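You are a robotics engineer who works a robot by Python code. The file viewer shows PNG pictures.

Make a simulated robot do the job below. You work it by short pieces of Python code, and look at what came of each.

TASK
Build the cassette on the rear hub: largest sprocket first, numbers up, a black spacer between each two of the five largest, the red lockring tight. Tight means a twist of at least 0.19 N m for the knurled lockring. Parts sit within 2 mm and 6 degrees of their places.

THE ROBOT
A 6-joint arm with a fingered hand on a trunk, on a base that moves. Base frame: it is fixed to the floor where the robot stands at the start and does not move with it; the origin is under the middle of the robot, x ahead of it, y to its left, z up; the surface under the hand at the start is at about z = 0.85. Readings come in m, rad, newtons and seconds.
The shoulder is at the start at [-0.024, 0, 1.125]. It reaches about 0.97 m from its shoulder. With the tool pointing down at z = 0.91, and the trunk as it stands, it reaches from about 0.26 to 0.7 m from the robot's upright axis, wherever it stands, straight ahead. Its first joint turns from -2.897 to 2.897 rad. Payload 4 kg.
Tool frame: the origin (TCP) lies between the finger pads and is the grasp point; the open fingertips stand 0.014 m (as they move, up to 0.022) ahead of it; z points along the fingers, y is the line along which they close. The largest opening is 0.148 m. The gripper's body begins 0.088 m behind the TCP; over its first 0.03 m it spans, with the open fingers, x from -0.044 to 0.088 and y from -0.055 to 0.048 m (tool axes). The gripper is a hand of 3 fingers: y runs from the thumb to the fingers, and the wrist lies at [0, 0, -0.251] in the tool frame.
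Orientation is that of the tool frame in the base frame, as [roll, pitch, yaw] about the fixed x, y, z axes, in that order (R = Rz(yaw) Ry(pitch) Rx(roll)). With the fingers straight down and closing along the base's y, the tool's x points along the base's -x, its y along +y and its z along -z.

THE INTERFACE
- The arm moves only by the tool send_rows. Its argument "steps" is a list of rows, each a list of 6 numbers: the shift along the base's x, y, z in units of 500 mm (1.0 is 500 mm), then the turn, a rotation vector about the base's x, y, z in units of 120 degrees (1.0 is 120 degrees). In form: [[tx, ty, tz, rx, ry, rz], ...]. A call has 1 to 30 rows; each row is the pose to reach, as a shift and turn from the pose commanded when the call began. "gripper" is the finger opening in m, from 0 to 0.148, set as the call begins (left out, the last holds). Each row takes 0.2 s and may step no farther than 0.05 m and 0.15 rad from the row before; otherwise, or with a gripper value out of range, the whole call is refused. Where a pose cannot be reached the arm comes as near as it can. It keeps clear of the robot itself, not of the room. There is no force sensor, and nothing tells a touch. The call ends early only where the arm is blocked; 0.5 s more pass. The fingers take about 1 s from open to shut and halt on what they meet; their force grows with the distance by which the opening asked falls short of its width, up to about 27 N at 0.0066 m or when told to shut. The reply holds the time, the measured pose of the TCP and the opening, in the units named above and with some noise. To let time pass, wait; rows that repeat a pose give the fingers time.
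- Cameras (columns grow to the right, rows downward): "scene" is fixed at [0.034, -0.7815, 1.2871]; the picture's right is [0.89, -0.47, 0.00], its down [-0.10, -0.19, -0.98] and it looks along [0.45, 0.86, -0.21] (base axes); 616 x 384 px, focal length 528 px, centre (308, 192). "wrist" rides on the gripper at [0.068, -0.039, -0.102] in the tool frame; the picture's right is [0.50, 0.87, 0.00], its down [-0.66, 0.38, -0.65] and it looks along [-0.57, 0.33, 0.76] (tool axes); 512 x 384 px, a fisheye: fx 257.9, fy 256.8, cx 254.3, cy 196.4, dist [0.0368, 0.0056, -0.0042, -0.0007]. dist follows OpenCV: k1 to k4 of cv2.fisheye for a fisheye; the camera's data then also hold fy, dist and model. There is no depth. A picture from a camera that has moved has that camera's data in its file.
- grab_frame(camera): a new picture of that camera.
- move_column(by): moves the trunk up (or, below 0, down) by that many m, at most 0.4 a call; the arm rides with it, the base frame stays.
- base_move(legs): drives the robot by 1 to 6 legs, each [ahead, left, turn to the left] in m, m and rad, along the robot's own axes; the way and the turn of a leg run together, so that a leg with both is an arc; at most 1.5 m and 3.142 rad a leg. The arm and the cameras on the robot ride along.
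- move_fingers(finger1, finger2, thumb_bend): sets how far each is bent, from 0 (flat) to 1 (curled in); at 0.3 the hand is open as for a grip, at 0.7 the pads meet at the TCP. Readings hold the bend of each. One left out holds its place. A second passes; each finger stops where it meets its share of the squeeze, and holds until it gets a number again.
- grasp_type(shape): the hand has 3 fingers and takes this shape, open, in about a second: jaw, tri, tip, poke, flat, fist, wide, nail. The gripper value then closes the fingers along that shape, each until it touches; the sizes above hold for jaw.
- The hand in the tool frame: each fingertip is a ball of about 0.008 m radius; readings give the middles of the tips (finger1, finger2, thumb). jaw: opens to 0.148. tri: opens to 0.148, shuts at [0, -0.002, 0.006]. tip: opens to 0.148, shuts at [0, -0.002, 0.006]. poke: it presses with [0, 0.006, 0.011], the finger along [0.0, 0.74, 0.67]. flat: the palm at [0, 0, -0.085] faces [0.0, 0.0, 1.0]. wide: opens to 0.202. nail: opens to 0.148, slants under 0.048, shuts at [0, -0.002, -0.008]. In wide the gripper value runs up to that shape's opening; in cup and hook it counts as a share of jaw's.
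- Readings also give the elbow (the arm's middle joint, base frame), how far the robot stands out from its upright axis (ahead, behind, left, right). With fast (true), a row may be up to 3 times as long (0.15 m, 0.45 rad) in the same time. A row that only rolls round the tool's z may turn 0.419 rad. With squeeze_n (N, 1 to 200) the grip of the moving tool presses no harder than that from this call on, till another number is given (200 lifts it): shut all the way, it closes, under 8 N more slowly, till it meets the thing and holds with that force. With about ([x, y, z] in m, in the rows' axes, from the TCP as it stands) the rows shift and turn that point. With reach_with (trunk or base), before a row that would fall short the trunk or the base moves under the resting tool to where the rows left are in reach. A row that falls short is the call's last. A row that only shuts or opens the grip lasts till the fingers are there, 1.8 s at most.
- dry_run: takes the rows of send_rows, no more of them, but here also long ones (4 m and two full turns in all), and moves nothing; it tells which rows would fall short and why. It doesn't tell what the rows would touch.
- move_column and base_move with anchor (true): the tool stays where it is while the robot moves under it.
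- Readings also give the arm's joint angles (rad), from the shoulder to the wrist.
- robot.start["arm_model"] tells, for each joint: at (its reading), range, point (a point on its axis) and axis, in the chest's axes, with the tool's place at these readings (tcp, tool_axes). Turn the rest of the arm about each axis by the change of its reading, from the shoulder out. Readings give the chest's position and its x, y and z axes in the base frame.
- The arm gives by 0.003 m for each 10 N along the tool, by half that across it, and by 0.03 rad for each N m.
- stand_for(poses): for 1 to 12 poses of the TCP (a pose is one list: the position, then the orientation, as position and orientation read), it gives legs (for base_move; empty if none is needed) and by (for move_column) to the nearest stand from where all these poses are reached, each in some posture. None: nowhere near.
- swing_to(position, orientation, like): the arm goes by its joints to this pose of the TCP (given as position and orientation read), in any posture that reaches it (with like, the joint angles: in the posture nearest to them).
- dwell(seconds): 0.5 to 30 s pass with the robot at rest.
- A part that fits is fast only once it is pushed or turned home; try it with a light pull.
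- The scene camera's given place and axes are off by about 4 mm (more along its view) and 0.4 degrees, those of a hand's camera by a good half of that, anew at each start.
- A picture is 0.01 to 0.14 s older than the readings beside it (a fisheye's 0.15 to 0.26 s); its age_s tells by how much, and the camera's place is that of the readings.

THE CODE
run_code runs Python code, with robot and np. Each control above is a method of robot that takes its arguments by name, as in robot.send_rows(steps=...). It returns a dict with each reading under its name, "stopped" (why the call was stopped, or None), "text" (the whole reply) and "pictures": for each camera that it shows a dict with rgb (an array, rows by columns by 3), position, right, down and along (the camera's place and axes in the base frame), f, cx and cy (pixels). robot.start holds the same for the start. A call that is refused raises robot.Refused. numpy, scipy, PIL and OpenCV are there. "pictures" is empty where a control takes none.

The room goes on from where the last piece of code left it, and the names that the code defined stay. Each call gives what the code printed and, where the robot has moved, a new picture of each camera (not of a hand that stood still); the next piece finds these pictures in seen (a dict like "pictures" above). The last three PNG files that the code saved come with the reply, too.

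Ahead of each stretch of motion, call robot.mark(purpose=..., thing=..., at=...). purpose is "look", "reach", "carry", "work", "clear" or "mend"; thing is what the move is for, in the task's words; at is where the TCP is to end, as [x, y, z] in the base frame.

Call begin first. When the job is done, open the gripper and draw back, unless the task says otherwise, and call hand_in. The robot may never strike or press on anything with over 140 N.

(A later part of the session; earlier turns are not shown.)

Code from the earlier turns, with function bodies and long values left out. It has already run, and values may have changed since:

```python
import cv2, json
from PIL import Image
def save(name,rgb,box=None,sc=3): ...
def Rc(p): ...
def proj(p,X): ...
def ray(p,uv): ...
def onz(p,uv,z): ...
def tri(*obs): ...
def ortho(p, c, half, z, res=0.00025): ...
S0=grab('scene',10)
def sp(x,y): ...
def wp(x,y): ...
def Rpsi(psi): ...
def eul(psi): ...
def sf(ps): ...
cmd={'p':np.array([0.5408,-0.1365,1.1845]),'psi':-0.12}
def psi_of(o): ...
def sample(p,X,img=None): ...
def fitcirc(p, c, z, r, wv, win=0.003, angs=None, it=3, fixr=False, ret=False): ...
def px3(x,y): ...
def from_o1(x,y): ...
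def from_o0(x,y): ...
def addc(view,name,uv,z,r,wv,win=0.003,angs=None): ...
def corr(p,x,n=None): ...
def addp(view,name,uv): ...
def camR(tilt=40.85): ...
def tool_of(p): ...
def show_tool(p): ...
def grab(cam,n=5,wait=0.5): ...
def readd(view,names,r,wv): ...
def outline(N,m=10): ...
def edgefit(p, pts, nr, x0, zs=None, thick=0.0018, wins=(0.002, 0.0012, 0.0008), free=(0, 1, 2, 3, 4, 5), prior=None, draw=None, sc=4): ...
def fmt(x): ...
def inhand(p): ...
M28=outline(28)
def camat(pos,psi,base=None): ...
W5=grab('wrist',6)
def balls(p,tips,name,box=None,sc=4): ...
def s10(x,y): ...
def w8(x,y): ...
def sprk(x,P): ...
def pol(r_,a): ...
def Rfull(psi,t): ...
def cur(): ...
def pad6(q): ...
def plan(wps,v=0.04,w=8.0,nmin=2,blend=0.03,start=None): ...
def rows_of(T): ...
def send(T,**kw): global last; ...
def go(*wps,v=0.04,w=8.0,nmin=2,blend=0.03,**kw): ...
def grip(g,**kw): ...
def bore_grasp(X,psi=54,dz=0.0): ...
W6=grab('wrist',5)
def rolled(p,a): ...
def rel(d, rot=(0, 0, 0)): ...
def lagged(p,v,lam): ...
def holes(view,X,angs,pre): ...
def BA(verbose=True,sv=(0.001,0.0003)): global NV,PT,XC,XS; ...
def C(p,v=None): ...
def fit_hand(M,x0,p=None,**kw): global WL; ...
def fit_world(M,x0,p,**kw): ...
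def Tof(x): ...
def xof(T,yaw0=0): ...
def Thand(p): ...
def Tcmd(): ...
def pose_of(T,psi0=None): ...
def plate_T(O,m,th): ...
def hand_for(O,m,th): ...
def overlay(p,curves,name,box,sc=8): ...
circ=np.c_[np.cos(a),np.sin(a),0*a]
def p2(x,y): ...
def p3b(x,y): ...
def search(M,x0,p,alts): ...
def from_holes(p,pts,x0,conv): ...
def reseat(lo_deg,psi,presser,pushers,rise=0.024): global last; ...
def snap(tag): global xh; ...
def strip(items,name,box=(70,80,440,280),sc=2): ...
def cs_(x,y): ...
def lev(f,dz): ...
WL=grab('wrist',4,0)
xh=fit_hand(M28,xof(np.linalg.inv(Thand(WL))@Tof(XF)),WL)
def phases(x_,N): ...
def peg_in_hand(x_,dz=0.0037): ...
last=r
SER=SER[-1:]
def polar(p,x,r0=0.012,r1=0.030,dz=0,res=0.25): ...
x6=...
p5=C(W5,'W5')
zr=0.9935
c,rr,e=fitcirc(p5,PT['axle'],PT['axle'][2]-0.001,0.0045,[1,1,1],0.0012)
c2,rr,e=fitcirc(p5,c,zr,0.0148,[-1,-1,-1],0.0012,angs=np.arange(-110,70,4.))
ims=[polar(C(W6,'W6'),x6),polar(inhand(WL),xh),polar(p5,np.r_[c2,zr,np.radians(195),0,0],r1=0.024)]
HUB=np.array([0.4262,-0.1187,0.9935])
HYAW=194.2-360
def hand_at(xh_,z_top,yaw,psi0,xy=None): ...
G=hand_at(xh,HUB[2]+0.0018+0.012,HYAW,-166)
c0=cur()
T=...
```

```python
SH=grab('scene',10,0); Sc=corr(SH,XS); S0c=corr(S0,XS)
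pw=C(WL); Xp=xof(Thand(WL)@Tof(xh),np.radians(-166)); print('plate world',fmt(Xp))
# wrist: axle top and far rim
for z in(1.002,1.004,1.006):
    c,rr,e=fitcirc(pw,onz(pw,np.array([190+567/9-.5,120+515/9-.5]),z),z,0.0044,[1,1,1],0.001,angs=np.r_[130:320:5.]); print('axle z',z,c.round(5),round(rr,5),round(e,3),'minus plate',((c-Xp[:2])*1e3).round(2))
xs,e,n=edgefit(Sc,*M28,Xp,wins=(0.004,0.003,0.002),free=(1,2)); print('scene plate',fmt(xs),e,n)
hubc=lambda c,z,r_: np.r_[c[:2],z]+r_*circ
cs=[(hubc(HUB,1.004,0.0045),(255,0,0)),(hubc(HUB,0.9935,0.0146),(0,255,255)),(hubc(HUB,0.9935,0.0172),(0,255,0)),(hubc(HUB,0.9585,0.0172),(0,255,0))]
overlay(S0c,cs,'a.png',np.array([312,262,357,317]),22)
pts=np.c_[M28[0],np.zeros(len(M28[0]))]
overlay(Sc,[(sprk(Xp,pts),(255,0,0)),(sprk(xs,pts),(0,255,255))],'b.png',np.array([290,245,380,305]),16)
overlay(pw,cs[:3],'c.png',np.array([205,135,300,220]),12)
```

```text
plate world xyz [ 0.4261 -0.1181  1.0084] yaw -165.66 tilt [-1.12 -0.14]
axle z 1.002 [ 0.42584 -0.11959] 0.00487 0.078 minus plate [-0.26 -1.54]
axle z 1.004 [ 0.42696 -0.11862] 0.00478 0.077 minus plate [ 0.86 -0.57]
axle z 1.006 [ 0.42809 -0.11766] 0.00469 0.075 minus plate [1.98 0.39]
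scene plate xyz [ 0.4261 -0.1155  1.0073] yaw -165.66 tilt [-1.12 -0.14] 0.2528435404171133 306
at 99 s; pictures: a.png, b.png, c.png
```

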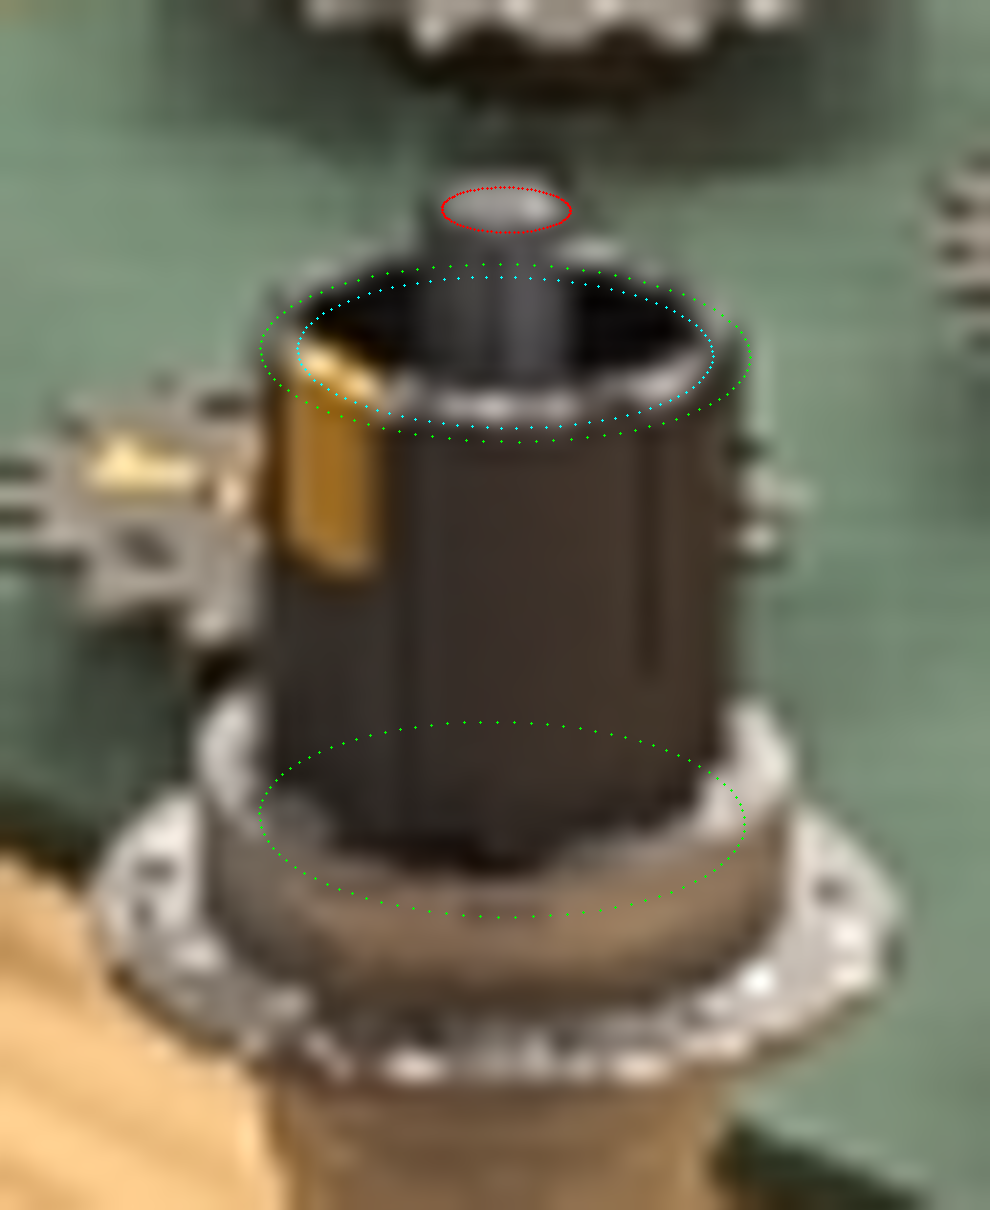

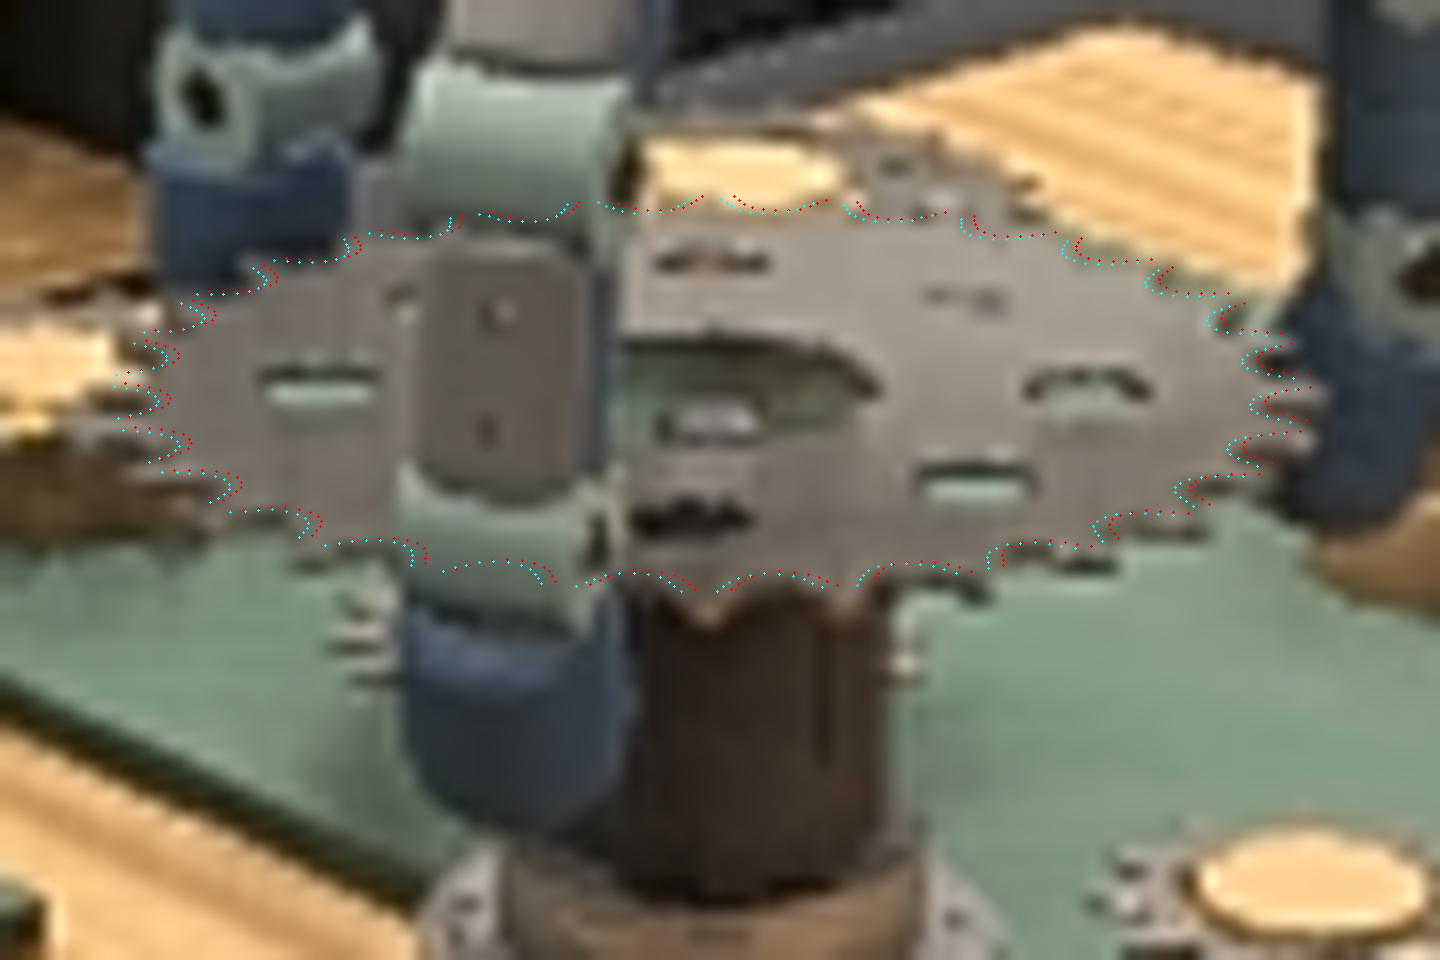

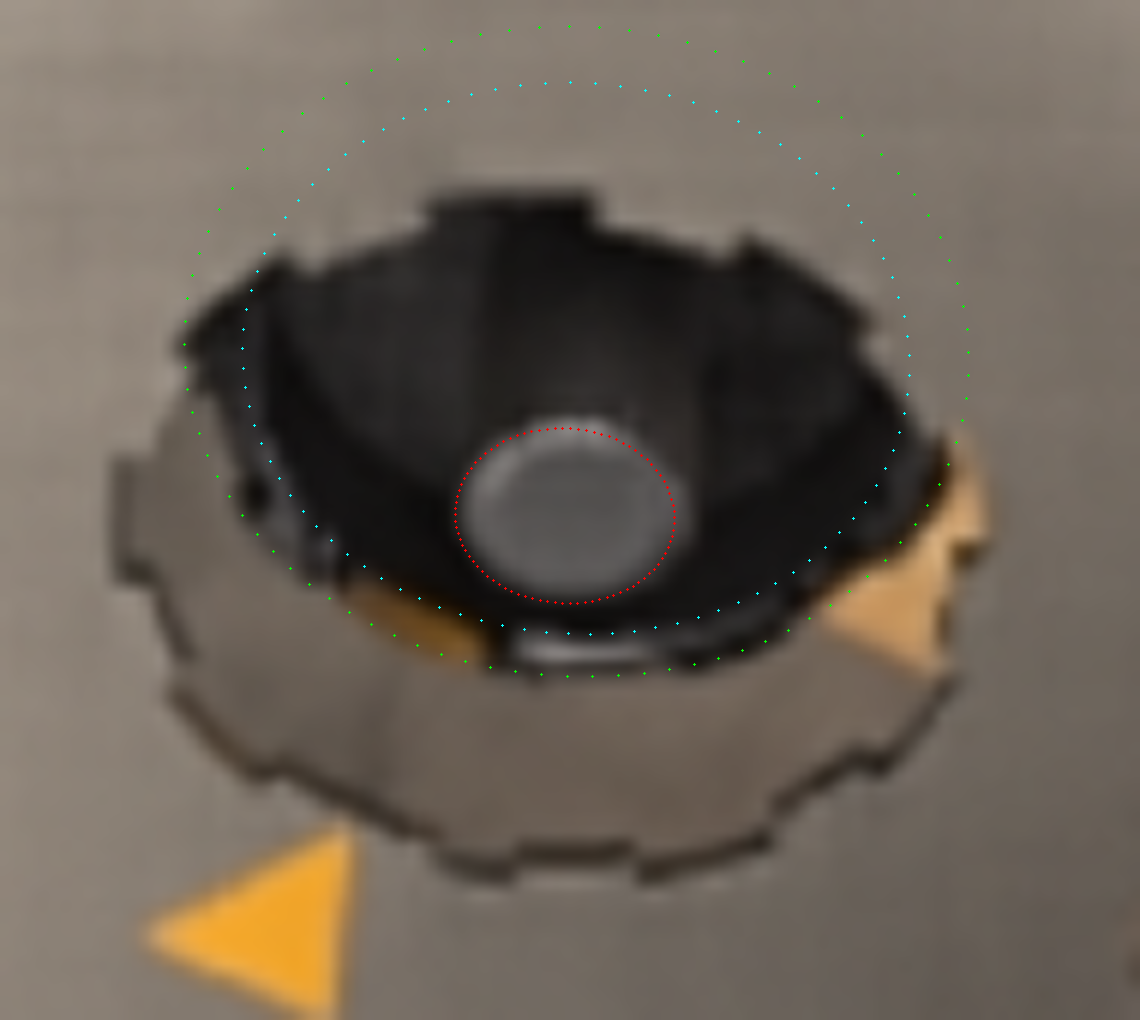

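```python
import inspect, time
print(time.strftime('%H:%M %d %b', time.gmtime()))
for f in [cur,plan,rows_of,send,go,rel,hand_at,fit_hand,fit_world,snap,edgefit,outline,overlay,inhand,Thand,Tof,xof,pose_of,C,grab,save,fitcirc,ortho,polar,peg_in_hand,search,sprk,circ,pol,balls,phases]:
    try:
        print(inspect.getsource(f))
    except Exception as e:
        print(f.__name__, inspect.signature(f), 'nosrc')
print(cmd, cur(), xh, HUB, HYAW)
```

```text
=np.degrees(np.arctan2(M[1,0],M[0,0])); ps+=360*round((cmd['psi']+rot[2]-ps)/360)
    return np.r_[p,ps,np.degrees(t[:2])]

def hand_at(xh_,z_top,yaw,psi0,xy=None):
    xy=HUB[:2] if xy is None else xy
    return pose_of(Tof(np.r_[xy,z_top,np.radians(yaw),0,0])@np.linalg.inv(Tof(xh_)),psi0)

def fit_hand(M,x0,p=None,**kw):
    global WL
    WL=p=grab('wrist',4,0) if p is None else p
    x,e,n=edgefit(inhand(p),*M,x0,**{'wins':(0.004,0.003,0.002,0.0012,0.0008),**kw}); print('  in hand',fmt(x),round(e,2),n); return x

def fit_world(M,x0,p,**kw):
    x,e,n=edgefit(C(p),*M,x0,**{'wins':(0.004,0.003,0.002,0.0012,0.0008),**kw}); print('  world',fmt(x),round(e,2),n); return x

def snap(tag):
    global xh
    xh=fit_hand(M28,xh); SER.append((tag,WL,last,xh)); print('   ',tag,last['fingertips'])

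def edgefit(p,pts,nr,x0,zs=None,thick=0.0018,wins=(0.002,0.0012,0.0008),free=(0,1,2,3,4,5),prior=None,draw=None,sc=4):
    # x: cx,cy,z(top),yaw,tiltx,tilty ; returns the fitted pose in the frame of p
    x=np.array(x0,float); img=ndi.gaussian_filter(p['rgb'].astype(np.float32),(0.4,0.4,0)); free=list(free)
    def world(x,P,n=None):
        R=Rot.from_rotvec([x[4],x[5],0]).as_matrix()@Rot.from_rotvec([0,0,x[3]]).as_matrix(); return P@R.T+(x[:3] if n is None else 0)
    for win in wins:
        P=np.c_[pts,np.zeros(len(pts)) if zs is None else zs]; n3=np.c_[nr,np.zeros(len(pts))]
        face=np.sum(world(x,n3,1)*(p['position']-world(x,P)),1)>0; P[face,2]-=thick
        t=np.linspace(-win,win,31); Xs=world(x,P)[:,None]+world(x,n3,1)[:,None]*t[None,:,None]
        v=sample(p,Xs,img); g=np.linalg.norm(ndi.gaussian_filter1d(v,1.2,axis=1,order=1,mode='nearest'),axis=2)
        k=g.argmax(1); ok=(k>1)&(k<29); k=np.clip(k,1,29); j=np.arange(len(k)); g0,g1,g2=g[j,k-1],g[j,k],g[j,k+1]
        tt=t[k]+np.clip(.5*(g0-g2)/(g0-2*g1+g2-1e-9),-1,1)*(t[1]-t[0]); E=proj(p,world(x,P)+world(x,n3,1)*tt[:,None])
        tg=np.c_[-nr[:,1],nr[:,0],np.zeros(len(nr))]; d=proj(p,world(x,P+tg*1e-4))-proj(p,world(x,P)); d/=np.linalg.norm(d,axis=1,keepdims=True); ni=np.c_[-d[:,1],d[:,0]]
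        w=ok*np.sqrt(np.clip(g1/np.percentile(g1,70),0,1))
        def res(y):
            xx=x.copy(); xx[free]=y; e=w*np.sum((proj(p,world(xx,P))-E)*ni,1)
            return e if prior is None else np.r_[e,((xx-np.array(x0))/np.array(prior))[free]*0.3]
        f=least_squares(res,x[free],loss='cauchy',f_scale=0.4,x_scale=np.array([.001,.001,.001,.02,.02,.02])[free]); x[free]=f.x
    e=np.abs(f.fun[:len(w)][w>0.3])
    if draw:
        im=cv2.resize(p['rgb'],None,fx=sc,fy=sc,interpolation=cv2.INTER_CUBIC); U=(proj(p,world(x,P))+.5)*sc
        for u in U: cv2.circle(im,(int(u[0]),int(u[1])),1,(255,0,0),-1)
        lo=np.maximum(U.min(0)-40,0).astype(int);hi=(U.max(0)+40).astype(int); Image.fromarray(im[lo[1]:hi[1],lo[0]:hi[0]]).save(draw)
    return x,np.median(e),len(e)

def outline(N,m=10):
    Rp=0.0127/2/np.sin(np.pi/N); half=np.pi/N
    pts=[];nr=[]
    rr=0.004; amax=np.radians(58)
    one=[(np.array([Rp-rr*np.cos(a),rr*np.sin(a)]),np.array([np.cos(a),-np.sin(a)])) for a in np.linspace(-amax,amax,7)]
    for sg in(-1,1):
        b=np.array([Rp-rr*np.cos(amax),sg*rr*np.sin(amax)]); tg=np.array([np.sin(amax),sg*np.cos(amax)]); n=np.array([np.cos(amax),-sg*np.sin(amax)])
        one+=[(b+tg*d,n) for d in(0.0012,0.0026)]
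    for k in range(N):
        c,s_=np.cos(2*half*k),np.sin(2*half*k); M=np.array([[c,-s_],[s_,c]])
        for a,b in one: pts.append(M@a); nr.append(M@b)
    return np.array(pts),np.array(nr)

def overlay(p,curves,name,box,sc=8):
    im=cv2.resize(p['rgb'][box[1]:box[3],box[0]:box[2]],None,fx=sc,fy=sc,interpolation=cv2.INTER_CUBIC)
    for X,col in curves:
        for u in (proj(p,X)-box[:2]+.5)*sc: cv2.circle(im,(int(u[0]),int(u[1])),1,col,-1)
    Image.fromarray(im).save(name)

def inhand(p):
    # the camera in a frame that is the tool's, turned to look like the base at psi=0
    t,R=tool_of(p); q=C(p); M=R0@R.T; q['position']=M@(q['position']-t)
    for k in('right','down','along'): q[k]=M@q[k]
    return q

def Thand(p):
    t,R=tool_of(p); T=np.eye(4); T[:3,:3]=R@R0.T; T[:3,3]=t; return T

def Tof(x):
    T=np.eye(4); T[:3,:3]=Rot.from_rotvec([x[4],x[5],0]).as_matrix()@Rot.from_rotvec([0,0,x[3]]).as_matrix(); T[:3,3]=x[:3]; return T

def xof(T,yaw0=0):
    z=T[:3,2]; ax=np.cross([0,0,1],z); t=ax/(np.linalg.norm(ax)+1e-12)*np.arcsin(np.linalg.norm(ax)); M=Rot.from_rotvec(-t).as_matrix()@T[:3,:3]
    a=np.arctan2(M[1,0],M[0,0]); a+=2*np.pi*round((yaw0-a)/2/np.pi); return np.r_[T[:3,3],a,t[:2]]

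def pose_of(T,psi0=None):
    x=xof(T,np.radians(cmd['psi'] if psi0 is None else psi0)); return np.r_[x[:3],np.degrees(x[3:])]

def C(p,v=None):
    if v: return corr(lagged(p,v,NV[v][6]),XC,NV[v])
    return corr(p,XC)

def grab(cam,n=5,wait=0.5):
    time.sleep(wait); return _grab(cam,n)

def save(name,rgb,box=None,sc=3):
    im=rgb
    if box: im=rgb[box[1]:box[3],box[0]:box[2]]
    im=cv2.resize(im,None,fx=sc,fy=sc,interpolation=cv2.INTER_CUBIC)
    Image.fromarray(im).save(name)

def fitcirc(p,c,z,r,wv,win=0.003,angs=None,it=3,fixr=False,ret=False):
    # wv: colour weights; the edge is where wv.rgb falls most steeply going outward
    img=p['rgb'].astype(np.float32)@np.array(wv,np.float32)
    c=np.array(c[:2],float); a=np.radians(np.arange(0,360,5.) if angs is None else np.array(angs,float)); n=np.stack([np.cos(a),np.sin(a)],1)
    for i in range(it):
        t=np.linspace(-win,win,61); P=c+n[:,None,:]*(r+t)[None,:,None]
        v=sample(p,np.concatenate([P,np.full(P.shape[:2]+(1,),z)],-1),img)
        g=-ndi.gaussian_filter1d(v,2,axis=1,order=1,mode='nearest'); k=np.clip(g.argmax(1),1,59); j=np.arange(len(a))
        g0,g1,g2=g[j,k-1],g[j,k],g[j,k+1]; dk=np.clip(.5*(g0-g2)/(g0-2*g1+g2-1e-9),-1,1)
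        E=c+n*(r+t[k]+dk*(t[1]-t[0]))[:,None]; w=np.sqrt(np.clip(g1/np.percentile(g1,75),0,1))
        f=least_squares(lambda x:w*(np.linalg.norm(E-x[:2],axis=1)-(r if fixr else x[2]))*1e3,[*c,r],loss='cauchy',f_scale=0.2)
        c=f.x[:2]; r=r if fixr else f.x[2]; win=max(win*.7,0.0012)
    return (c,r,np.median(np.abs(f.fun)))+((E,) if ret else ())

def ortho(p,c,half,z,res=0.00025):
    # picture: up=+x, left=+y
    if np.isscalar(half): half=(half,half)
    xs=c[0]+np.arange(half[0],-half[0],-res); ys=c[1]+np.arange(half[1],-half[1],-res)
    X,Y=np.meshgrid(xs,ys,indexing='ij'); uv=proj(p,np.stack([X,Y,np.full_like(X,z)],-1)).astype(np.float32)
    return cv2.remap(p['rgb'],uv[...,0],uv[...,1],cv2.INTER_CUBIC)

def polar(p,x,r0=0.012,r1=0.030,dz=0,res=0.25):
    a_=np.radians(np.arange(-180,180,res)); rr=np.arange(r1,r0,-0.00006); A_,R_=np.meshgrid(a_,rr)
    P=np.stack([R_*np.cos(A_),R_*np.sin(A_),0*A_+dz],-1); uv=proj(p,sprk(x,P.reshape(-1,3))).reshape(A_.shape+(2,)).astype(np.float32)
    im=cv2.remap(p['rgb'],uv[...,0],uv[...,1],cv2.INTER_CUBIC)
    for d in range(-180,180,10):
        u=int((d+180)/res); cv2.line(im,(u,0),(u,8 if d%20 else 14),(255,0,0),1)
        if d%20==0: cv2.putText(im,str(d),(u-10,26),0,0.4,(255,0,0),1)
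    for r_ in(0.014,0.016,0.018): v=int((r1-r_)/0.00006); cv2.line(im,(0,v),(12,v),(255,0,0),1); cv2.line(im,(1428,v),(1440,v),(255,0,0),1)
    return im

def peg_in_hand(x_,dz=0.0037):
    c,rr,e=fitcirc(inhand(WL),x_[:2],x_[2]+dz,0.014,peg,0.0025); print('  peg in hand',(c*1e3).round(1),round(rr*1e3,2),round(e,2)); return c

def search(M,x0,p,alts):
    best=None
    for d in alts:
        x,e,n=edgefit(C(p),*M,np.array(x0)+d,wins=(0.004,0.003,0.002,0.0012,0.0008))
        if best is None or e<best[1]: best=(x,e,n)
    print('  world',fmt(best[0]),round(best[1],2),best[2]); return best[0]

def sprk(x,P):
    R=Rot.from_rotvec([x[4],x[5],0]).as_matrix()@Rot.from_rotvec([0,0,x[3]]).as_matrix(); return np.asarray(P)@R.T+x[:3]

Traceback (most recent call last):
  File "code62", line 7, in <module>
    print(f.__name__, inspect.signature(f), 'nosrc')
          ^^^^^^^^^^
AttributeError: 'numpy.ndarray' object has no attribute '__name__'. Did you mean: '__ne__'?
at 99 s; pictures: none, as the robot has not moved
```

```python
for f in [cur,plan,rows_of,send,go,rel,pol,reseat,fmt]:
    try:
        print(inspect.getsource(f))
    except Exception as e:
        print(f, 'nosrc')
print(cmd, cur(), xh, HUB, HYAW)
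print(type(circ), np.shape(circ), circ[:3])
print({k:v for k,v in last.items() if k not in('pictures','text')})
W=grab('wrist',4,0); S=grab('scene',4,0)
save('w.png',W['rgb'],None,2); save('s.png',S['rgb'],None,2)
```

```text
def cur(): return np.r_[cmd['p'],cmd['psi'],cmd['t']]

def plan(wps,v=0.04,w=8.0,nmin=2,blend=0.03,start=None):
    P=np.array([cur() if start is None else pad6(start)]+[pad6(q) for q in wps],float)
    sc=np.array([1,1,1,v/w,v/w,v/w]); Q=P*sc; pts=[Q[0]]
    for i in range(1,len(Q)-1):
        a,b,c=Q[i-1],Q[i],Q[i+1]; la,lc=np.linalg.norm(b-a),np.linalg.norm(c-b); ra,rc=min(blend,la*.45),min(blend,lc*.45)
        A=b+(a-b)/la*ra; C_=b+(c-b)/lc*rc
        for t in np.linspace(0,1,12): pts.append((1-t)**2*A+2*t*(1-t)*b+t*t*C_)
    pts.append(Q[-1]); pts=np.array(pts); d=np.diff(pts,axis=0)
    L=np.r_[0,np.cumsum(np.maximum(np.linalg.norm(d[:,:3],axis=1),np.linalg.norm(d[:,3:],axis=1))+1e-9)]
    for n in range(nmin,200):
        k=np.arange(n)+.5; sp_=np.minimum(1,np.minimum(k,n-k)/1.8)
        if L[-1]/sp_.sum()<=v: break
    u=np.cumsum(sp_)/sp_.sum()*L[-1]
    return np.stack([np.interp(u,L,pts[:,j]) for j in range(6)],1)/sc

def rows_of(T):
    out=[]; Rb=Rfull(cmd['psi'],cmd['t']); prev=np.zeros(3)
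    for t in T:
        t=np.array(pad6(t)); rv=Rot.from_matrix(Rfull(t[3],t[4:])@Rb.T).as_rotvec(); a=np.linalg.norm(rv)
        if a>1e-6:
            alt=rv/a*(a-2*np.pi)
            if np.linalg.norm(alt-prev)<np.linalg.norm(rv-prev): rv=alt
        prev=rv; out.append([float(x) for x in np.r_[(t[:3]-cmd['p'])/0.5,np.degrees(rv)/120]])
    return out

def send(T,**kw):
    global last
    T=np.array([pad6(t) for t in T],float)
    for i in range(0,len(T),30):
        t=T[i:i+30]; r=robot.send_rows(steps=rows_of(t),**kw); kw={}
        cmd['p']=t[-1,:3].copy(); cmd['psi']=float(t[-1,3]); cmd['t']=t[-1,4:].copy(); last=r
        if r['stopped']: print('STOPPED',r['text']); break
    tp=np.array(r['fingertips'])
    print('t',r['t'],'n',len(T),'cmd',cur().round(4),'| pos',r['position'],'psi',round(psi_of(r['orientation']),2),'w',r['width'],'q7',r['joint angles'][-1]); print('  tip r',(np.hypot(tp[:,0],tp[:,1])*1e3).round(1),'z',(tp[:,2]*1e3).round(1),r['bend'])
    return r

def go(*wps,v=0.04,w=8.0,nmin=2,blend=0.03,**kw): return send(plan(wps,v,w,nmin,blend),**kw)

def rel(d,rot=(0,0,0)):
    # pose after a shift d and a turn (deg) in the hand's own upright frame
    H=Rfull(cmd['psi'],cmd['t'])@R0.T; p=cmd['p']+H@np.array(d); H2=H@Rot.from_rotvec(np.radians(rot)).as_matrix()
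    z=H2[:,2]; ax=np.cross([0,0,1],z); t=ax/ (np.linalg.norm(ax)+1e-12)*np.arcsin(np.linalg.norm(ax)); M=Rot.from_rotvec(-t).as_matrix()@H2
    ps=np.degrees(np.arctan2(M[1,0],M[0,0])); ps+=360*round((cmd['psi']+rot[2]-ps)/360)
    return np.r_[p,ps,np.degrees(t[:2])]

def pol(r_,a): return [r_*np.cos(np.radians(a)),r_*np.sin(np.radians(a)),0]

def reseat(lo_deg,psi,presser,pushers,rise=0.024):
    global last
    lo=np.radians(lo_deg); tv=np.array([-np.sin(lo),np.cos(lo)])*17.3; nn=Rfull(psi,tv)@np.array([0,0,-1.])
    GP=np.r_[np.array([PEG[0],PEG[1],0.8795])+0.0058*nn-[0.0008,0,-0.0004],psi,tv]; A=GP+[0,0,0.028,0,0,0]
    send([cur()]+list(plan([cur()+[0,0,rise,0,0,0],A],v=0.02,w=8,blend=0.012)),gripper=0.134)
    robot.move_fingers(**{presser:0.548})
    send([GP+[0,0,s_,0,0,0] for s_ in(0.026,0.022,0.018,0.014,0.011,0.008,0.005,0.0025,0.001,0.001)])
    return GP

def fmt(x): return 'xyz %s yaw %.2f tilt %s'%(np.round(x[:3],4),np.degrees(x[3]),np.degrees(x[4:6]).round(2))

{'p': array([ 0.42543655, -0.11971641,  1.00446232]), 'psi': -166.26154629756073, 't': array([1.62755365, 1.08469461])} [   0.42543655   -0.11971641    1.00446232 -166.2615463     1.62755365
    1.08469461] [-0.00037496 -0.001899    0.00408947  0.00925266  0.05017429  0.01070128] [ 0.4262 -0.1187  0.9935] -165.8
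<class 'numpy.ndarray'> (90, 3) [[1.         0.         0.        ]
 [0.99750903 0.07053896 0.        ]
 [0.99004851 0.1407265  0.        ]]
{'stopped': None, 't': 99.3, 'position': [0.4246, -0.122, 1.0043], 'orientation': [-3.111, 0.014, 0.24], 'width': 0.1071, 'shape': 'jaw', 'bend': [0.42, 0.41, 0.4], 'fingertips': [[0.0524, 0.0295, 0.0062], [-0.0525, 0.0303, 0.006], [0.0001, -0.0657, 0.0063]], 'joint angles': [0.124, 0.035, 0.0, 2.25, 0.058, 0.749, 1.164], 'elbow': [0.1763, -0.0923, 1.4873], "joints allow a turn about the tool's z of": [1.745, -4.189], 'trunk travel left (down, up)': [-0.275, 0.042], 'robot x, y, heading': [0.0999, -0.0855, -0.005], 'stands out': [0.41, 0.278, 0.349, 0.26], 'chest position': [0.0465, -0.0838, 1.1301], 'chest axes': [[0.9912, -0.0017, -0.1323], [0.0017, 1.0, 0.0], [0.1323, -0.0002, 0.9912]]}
at 99 s; pictures: w.png, s.png
```

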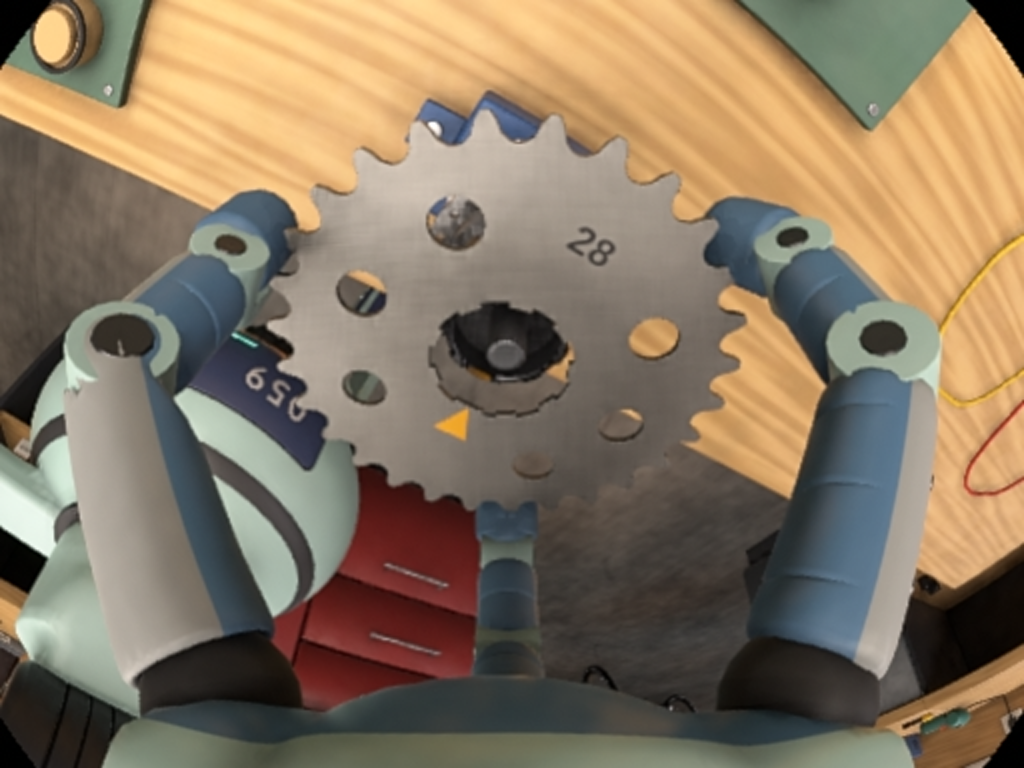

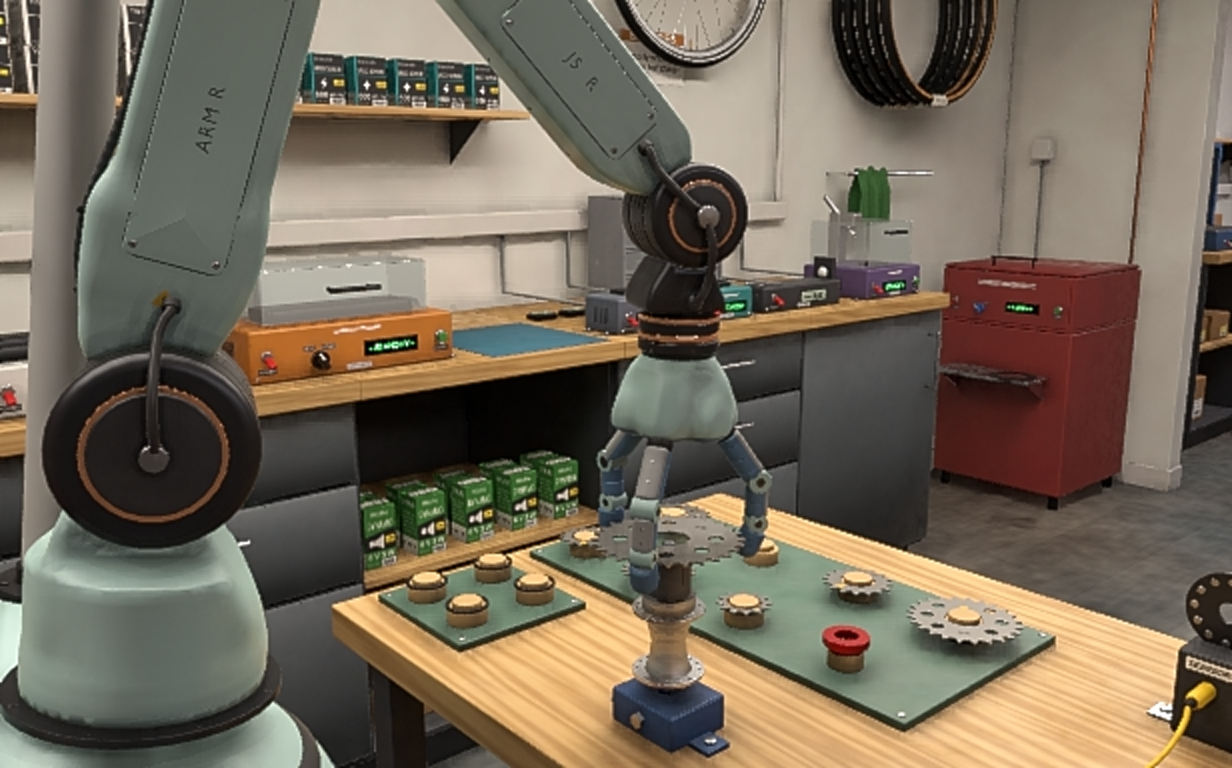

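```python
g=cur()+[0,-0.0003,-0.0098,0,1.25,0.15]
robot.mark(purpose='carry',thing='28T sprocket',at=[float(v) for v in g[:3]])
send(list(plan([g],v=0.005,w=2))+[g,g])
snap('rim'); Xp=fit_world(M28,xof(Thand(WL)@Tof(xh),np.radians(-166)),WL)
save('w.png',WL['rgb'],(195,130,315,230),9)
S=grab('scene',6,0); save('s.png',S['rgb'],(285,245,385,325),10)
```

```text
t 100.7 n 6 cmd [   0.4254   -0.12      0.9947 -166.2615    2.8776    1.2347] | pos [0.4239, -0.1201, 0.9937] psi -166.19 w 0.1072 q7 1.119
  tip r [60.1 60.6 65.7] z [6.2 6.  6.3] [0.42, 0.41, 0.4]
  in hand xyz [-0.0004 -0.0019  0.0042] yaw 0.57 tilt [2.95 0.62] 0.27 293
    rim [[0.0524, 0.0295, 0.0062], [-0.0525, 0.0303, 0.006], [0.0001, -0.0657, 0.0063]]
  world xyz [ 0.4266 -0.1175  0.9984] yaw -165.72 tilt [ 0.21 -0.24] 0.27 293
at 101 s; pictures: scene, wrist, w.png, s.png
```

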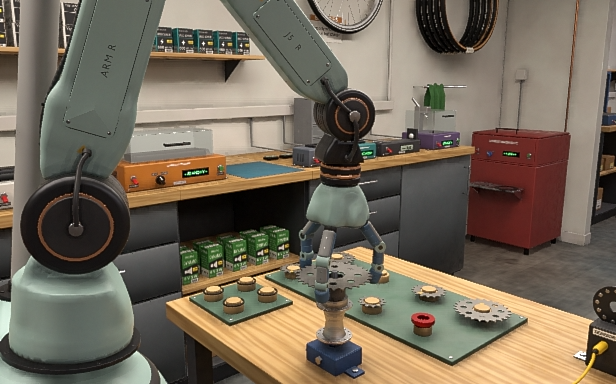

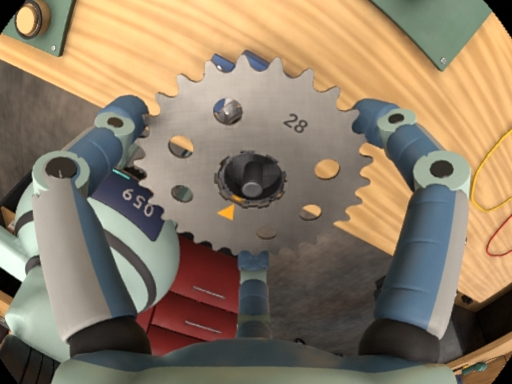

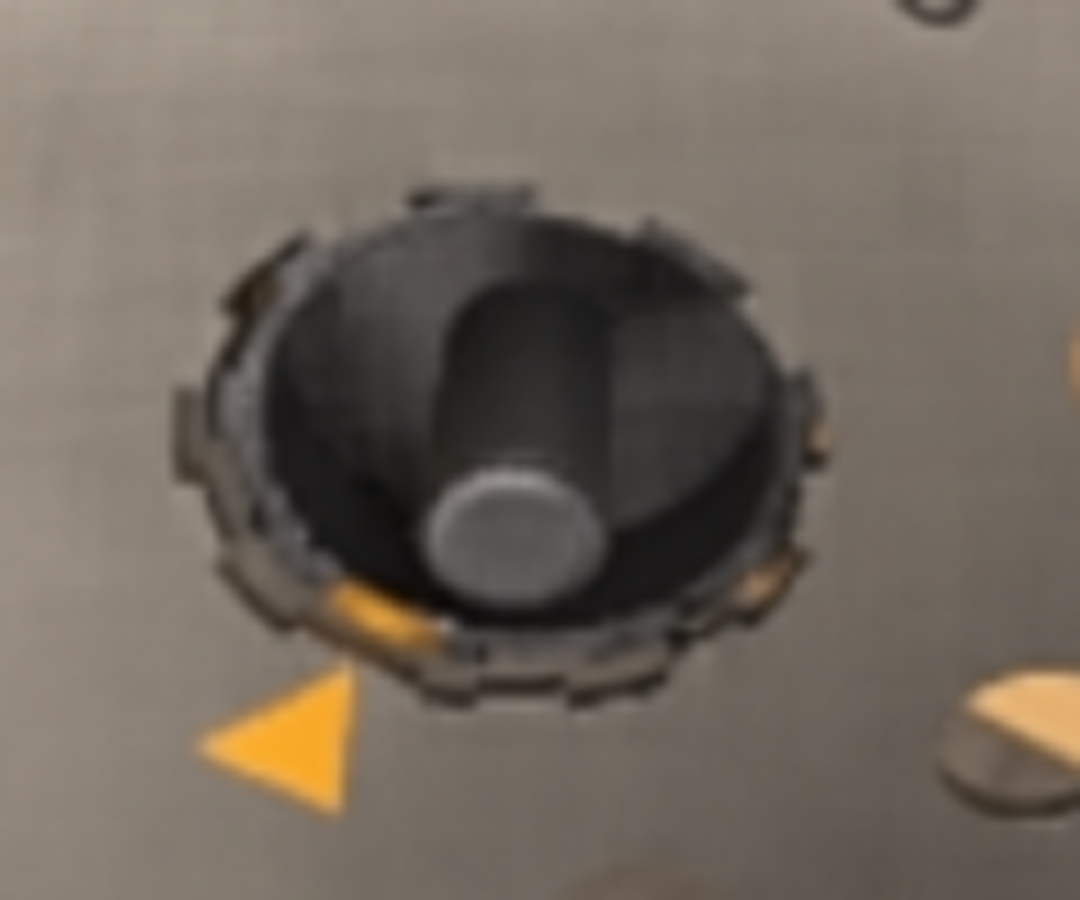

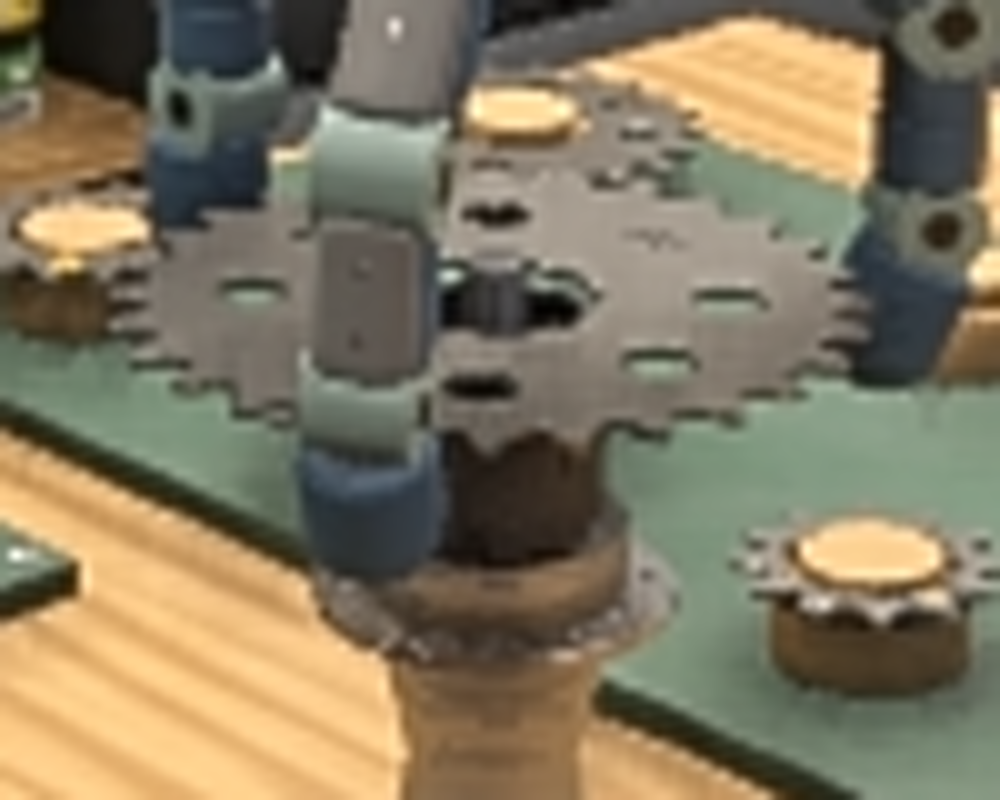

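```python
p=C(WL)
for z in (0.9925,0.9935,0.9945,0.9955):
    c,r_,e=fitcirc(p,HUB[:2]+[0.0004,0.0003],z,0.0146,[-1,-1,-1],0.0012,angs=list(range(60,340,4)))
    print(z,'rim-plate',((c-Xp[:2])*1e3).round(2),round(r_*1e3,2),round(e,2))
for z in (1.002,1.003,1.004,1.005,1.006):
    c,r_,e=fitcirc(p,HUB[:2]+[0.0004,0.0003],z,0.0045,[1,1,1],0.002)
    print(z,'axle-plate',((c-Xp[:2])*1e3).round(2),round(r_*1e3,2),round(e,2))
o=ortho(p,Xp[:2],0.022,0.9945,0.00005)
cv2.circle(o,(440,440),int(14.6/0.05),(255,0,0),1); cv2.circle(o,(440,440),int(16/0.05),(255,0,0),1)
Image.fromarray(o).save('o.png')
im1=polar(p,Xp,0.012,0.024); im2=polar(p,np.r_[Xp[:2],0.9945,Xp[3],0,0],0.012,0.024)
Image.fromarray(np.vstack([im1,im2])).save('p.png')
```

```text
0.9925 rim-plate [-0.41 -1.47] 14.58 0.11
0.9935 rim-plate [ 0.15 -1.01] 14.44 0.11
0.9945 rim-plate [ 0.71 -0.55] 14.31 0.1
0.9955 rim-plate [ 1.27 -0.1 ] 14.17 0.11
1.002 axle-plate [-0.35 -1.71] 4.59 0.09
1.003 axle-plate [ 0.27 -1.21] 4.55 0.09
1.004 axle-plate [ 0.88 -0.7 ] 4.5 0.08
1.005 axle-plate [ 1.5 -0.2] 4.45 0.08
1.006 axle-plate [2.11 0.3 ] 4.4 0.08
at 101 s; pictures: o.png, p.png
```

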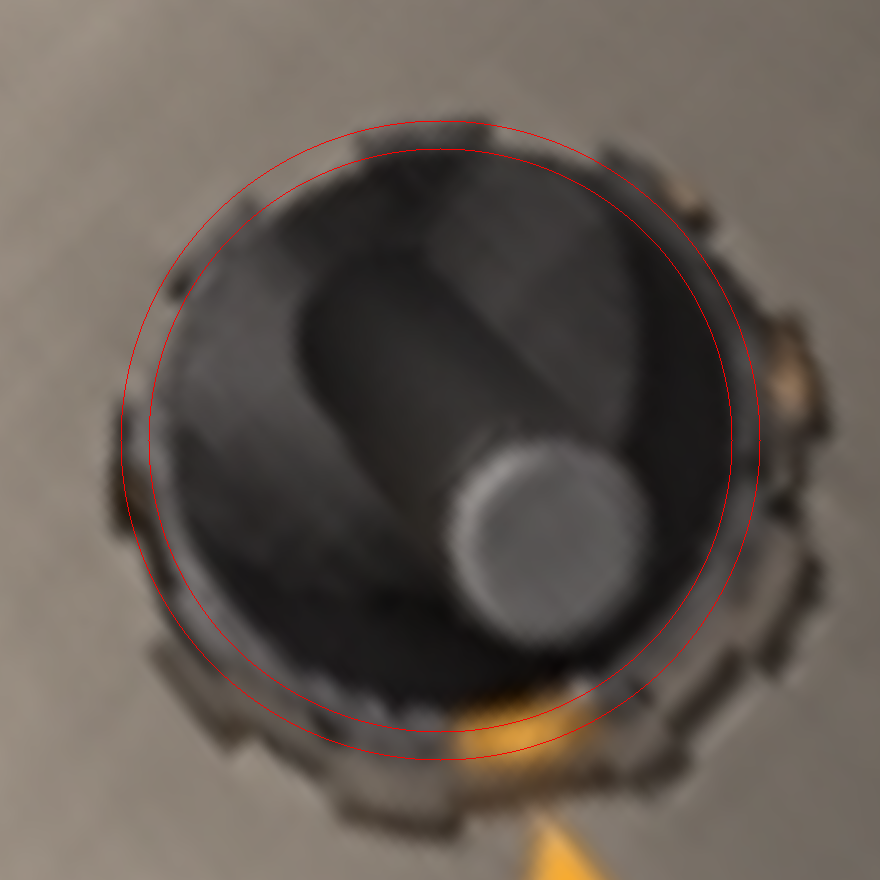

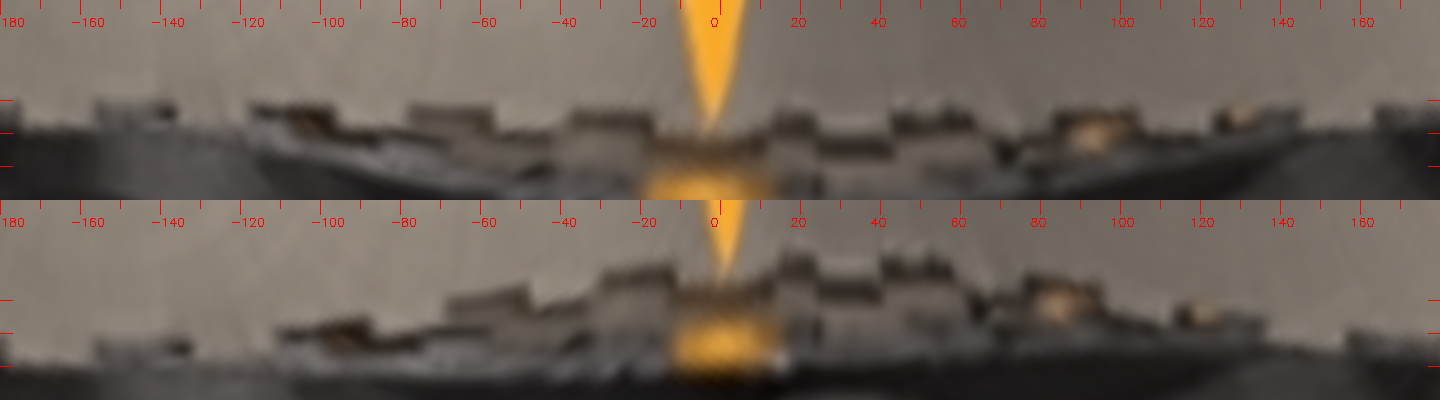

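```python
def hubrel(Xp,p,zr=0.9948,za=1.0044,show=True):
    c1,r1,e1=fitcirc(p,Xp[:2],zr,0.0143,[-1,-1,-1],0.0015,angs=np.arange(-125,126,4)+(30+cmd['psi']))
    c2,r2,e2=fitcirc(p,Xp[:2],za,0.0045,[1,1,1],0.002)
    print('  rim-plate',((c1-Xp[:2])*1e3).round(2),round(r1*1e3,2),round(e1,2),' axle-plate',((c2-Xp[:2])*1e3).round(2),round(r2*1e3,2),round(e2,2))
    return c1,c2
g=cur()+[0.0009,-0.0005,-0.0012,0,0,0]
send([g,g,g])
snap('rim2'); Xp=fit_world(M28,xof(Thand(WL)@Tof(xh),np.radians(-166)),WL); hubrel(Xp,C(WL))
save('w.png',WL['rgb'],(195,130,315,230),9)
```

```text
t 101.4 n 3 cmd [   0.4263   -0.1205    0.9935 -166.2615    2.8776    1.2347] | pos [0.4265, -0.1215, 0.9927] psi -166.19 w 0.1073 q7 1.117
  tip r [58.4 60.1 65.7] z [5.3 6.1 6.3] [0.42, 0.42, 0.4]
  in hand xyz [-0.0003 -0.002   0.0038] yaw 0.04 tilt [2.62 0.43] 0.27 293
    rim2 [[0.0507, 0.0289, 0.0053], [-0.0528, 0.0287, 0.0061], [0.0001, -0.0657, 0.0063]]
  world xyz [ 0.4261 -0.1194  0.9969] yaw -166.23 tilt [0.39 0.14] 0.27 293
  rim-plate [-0.25 -0.19] 14.26 0.09  axle-plate [ 0.08 -0.1 ] 4.51 0.07
at 101 s; pictures: scene, wrist, w.png
```

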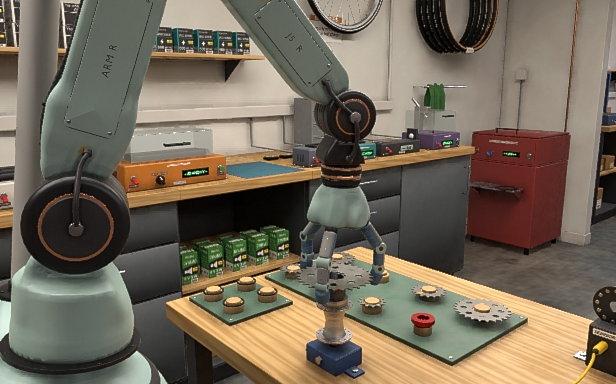

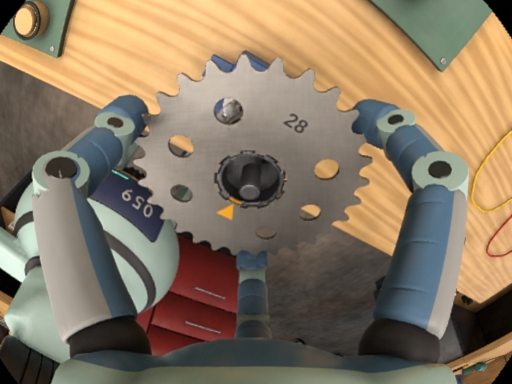

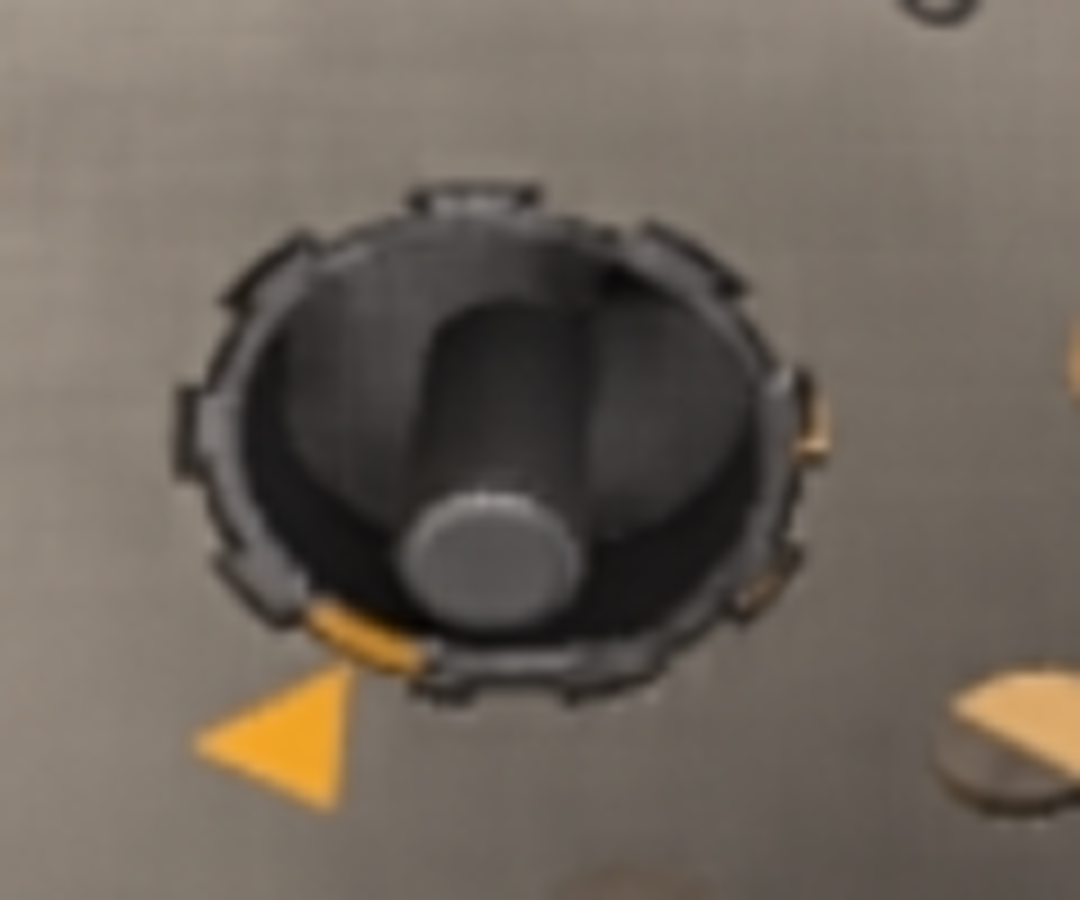

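```python
g=cur()
send([g+[0,0,-0.001,0,0,0],g+[0,0,-0.002,0,0,0],g+[0,0,-0.003,0,0,0],g+[0,0,-0.003,0,0,0]])
snap('in1'); Xp=fit_world(M28,xof(Thand(WL)@Tof(xh),np.radians(-166)),WL); hubrel(Xp,C(WL))
save('w.png',WL['rgb'],(195,130,315,230),9)
```

```text
t 102.3 n 4 cmd [   0.4263   -0.1205    0.9905 -166.2615    2.8776    1.2347] | pos [0.4264, -0.121, 0.9906] psi -166.19 w 0.1068 q7 1.115
  tip r [59.7 60.1 65.7] z [6.3 6.1 6.3] [0.42, 0.42, 0.4]
  in hand xyz [-0.0003 -0.002   0.0042] yaw 0.23 tilt [3.02 0.35] 0.26 295
    in1 [[0.0523, 0.0287, 0.0063], [-0.0528, 0.0287, 0.0061], [0.0001, -0.0657, 0.0063]]
  world xyz [ 0.4264 -0.1185  0.9932] yaw -165.99 tilt [-0.09  0.08] 0.26 295
  rim-plate [-1.27 -0.31] 14.88 0.3  axle-plate [0.97 0.18] 5.33 0.42
at 102 s; pictures: scene, wrist, w.png
```

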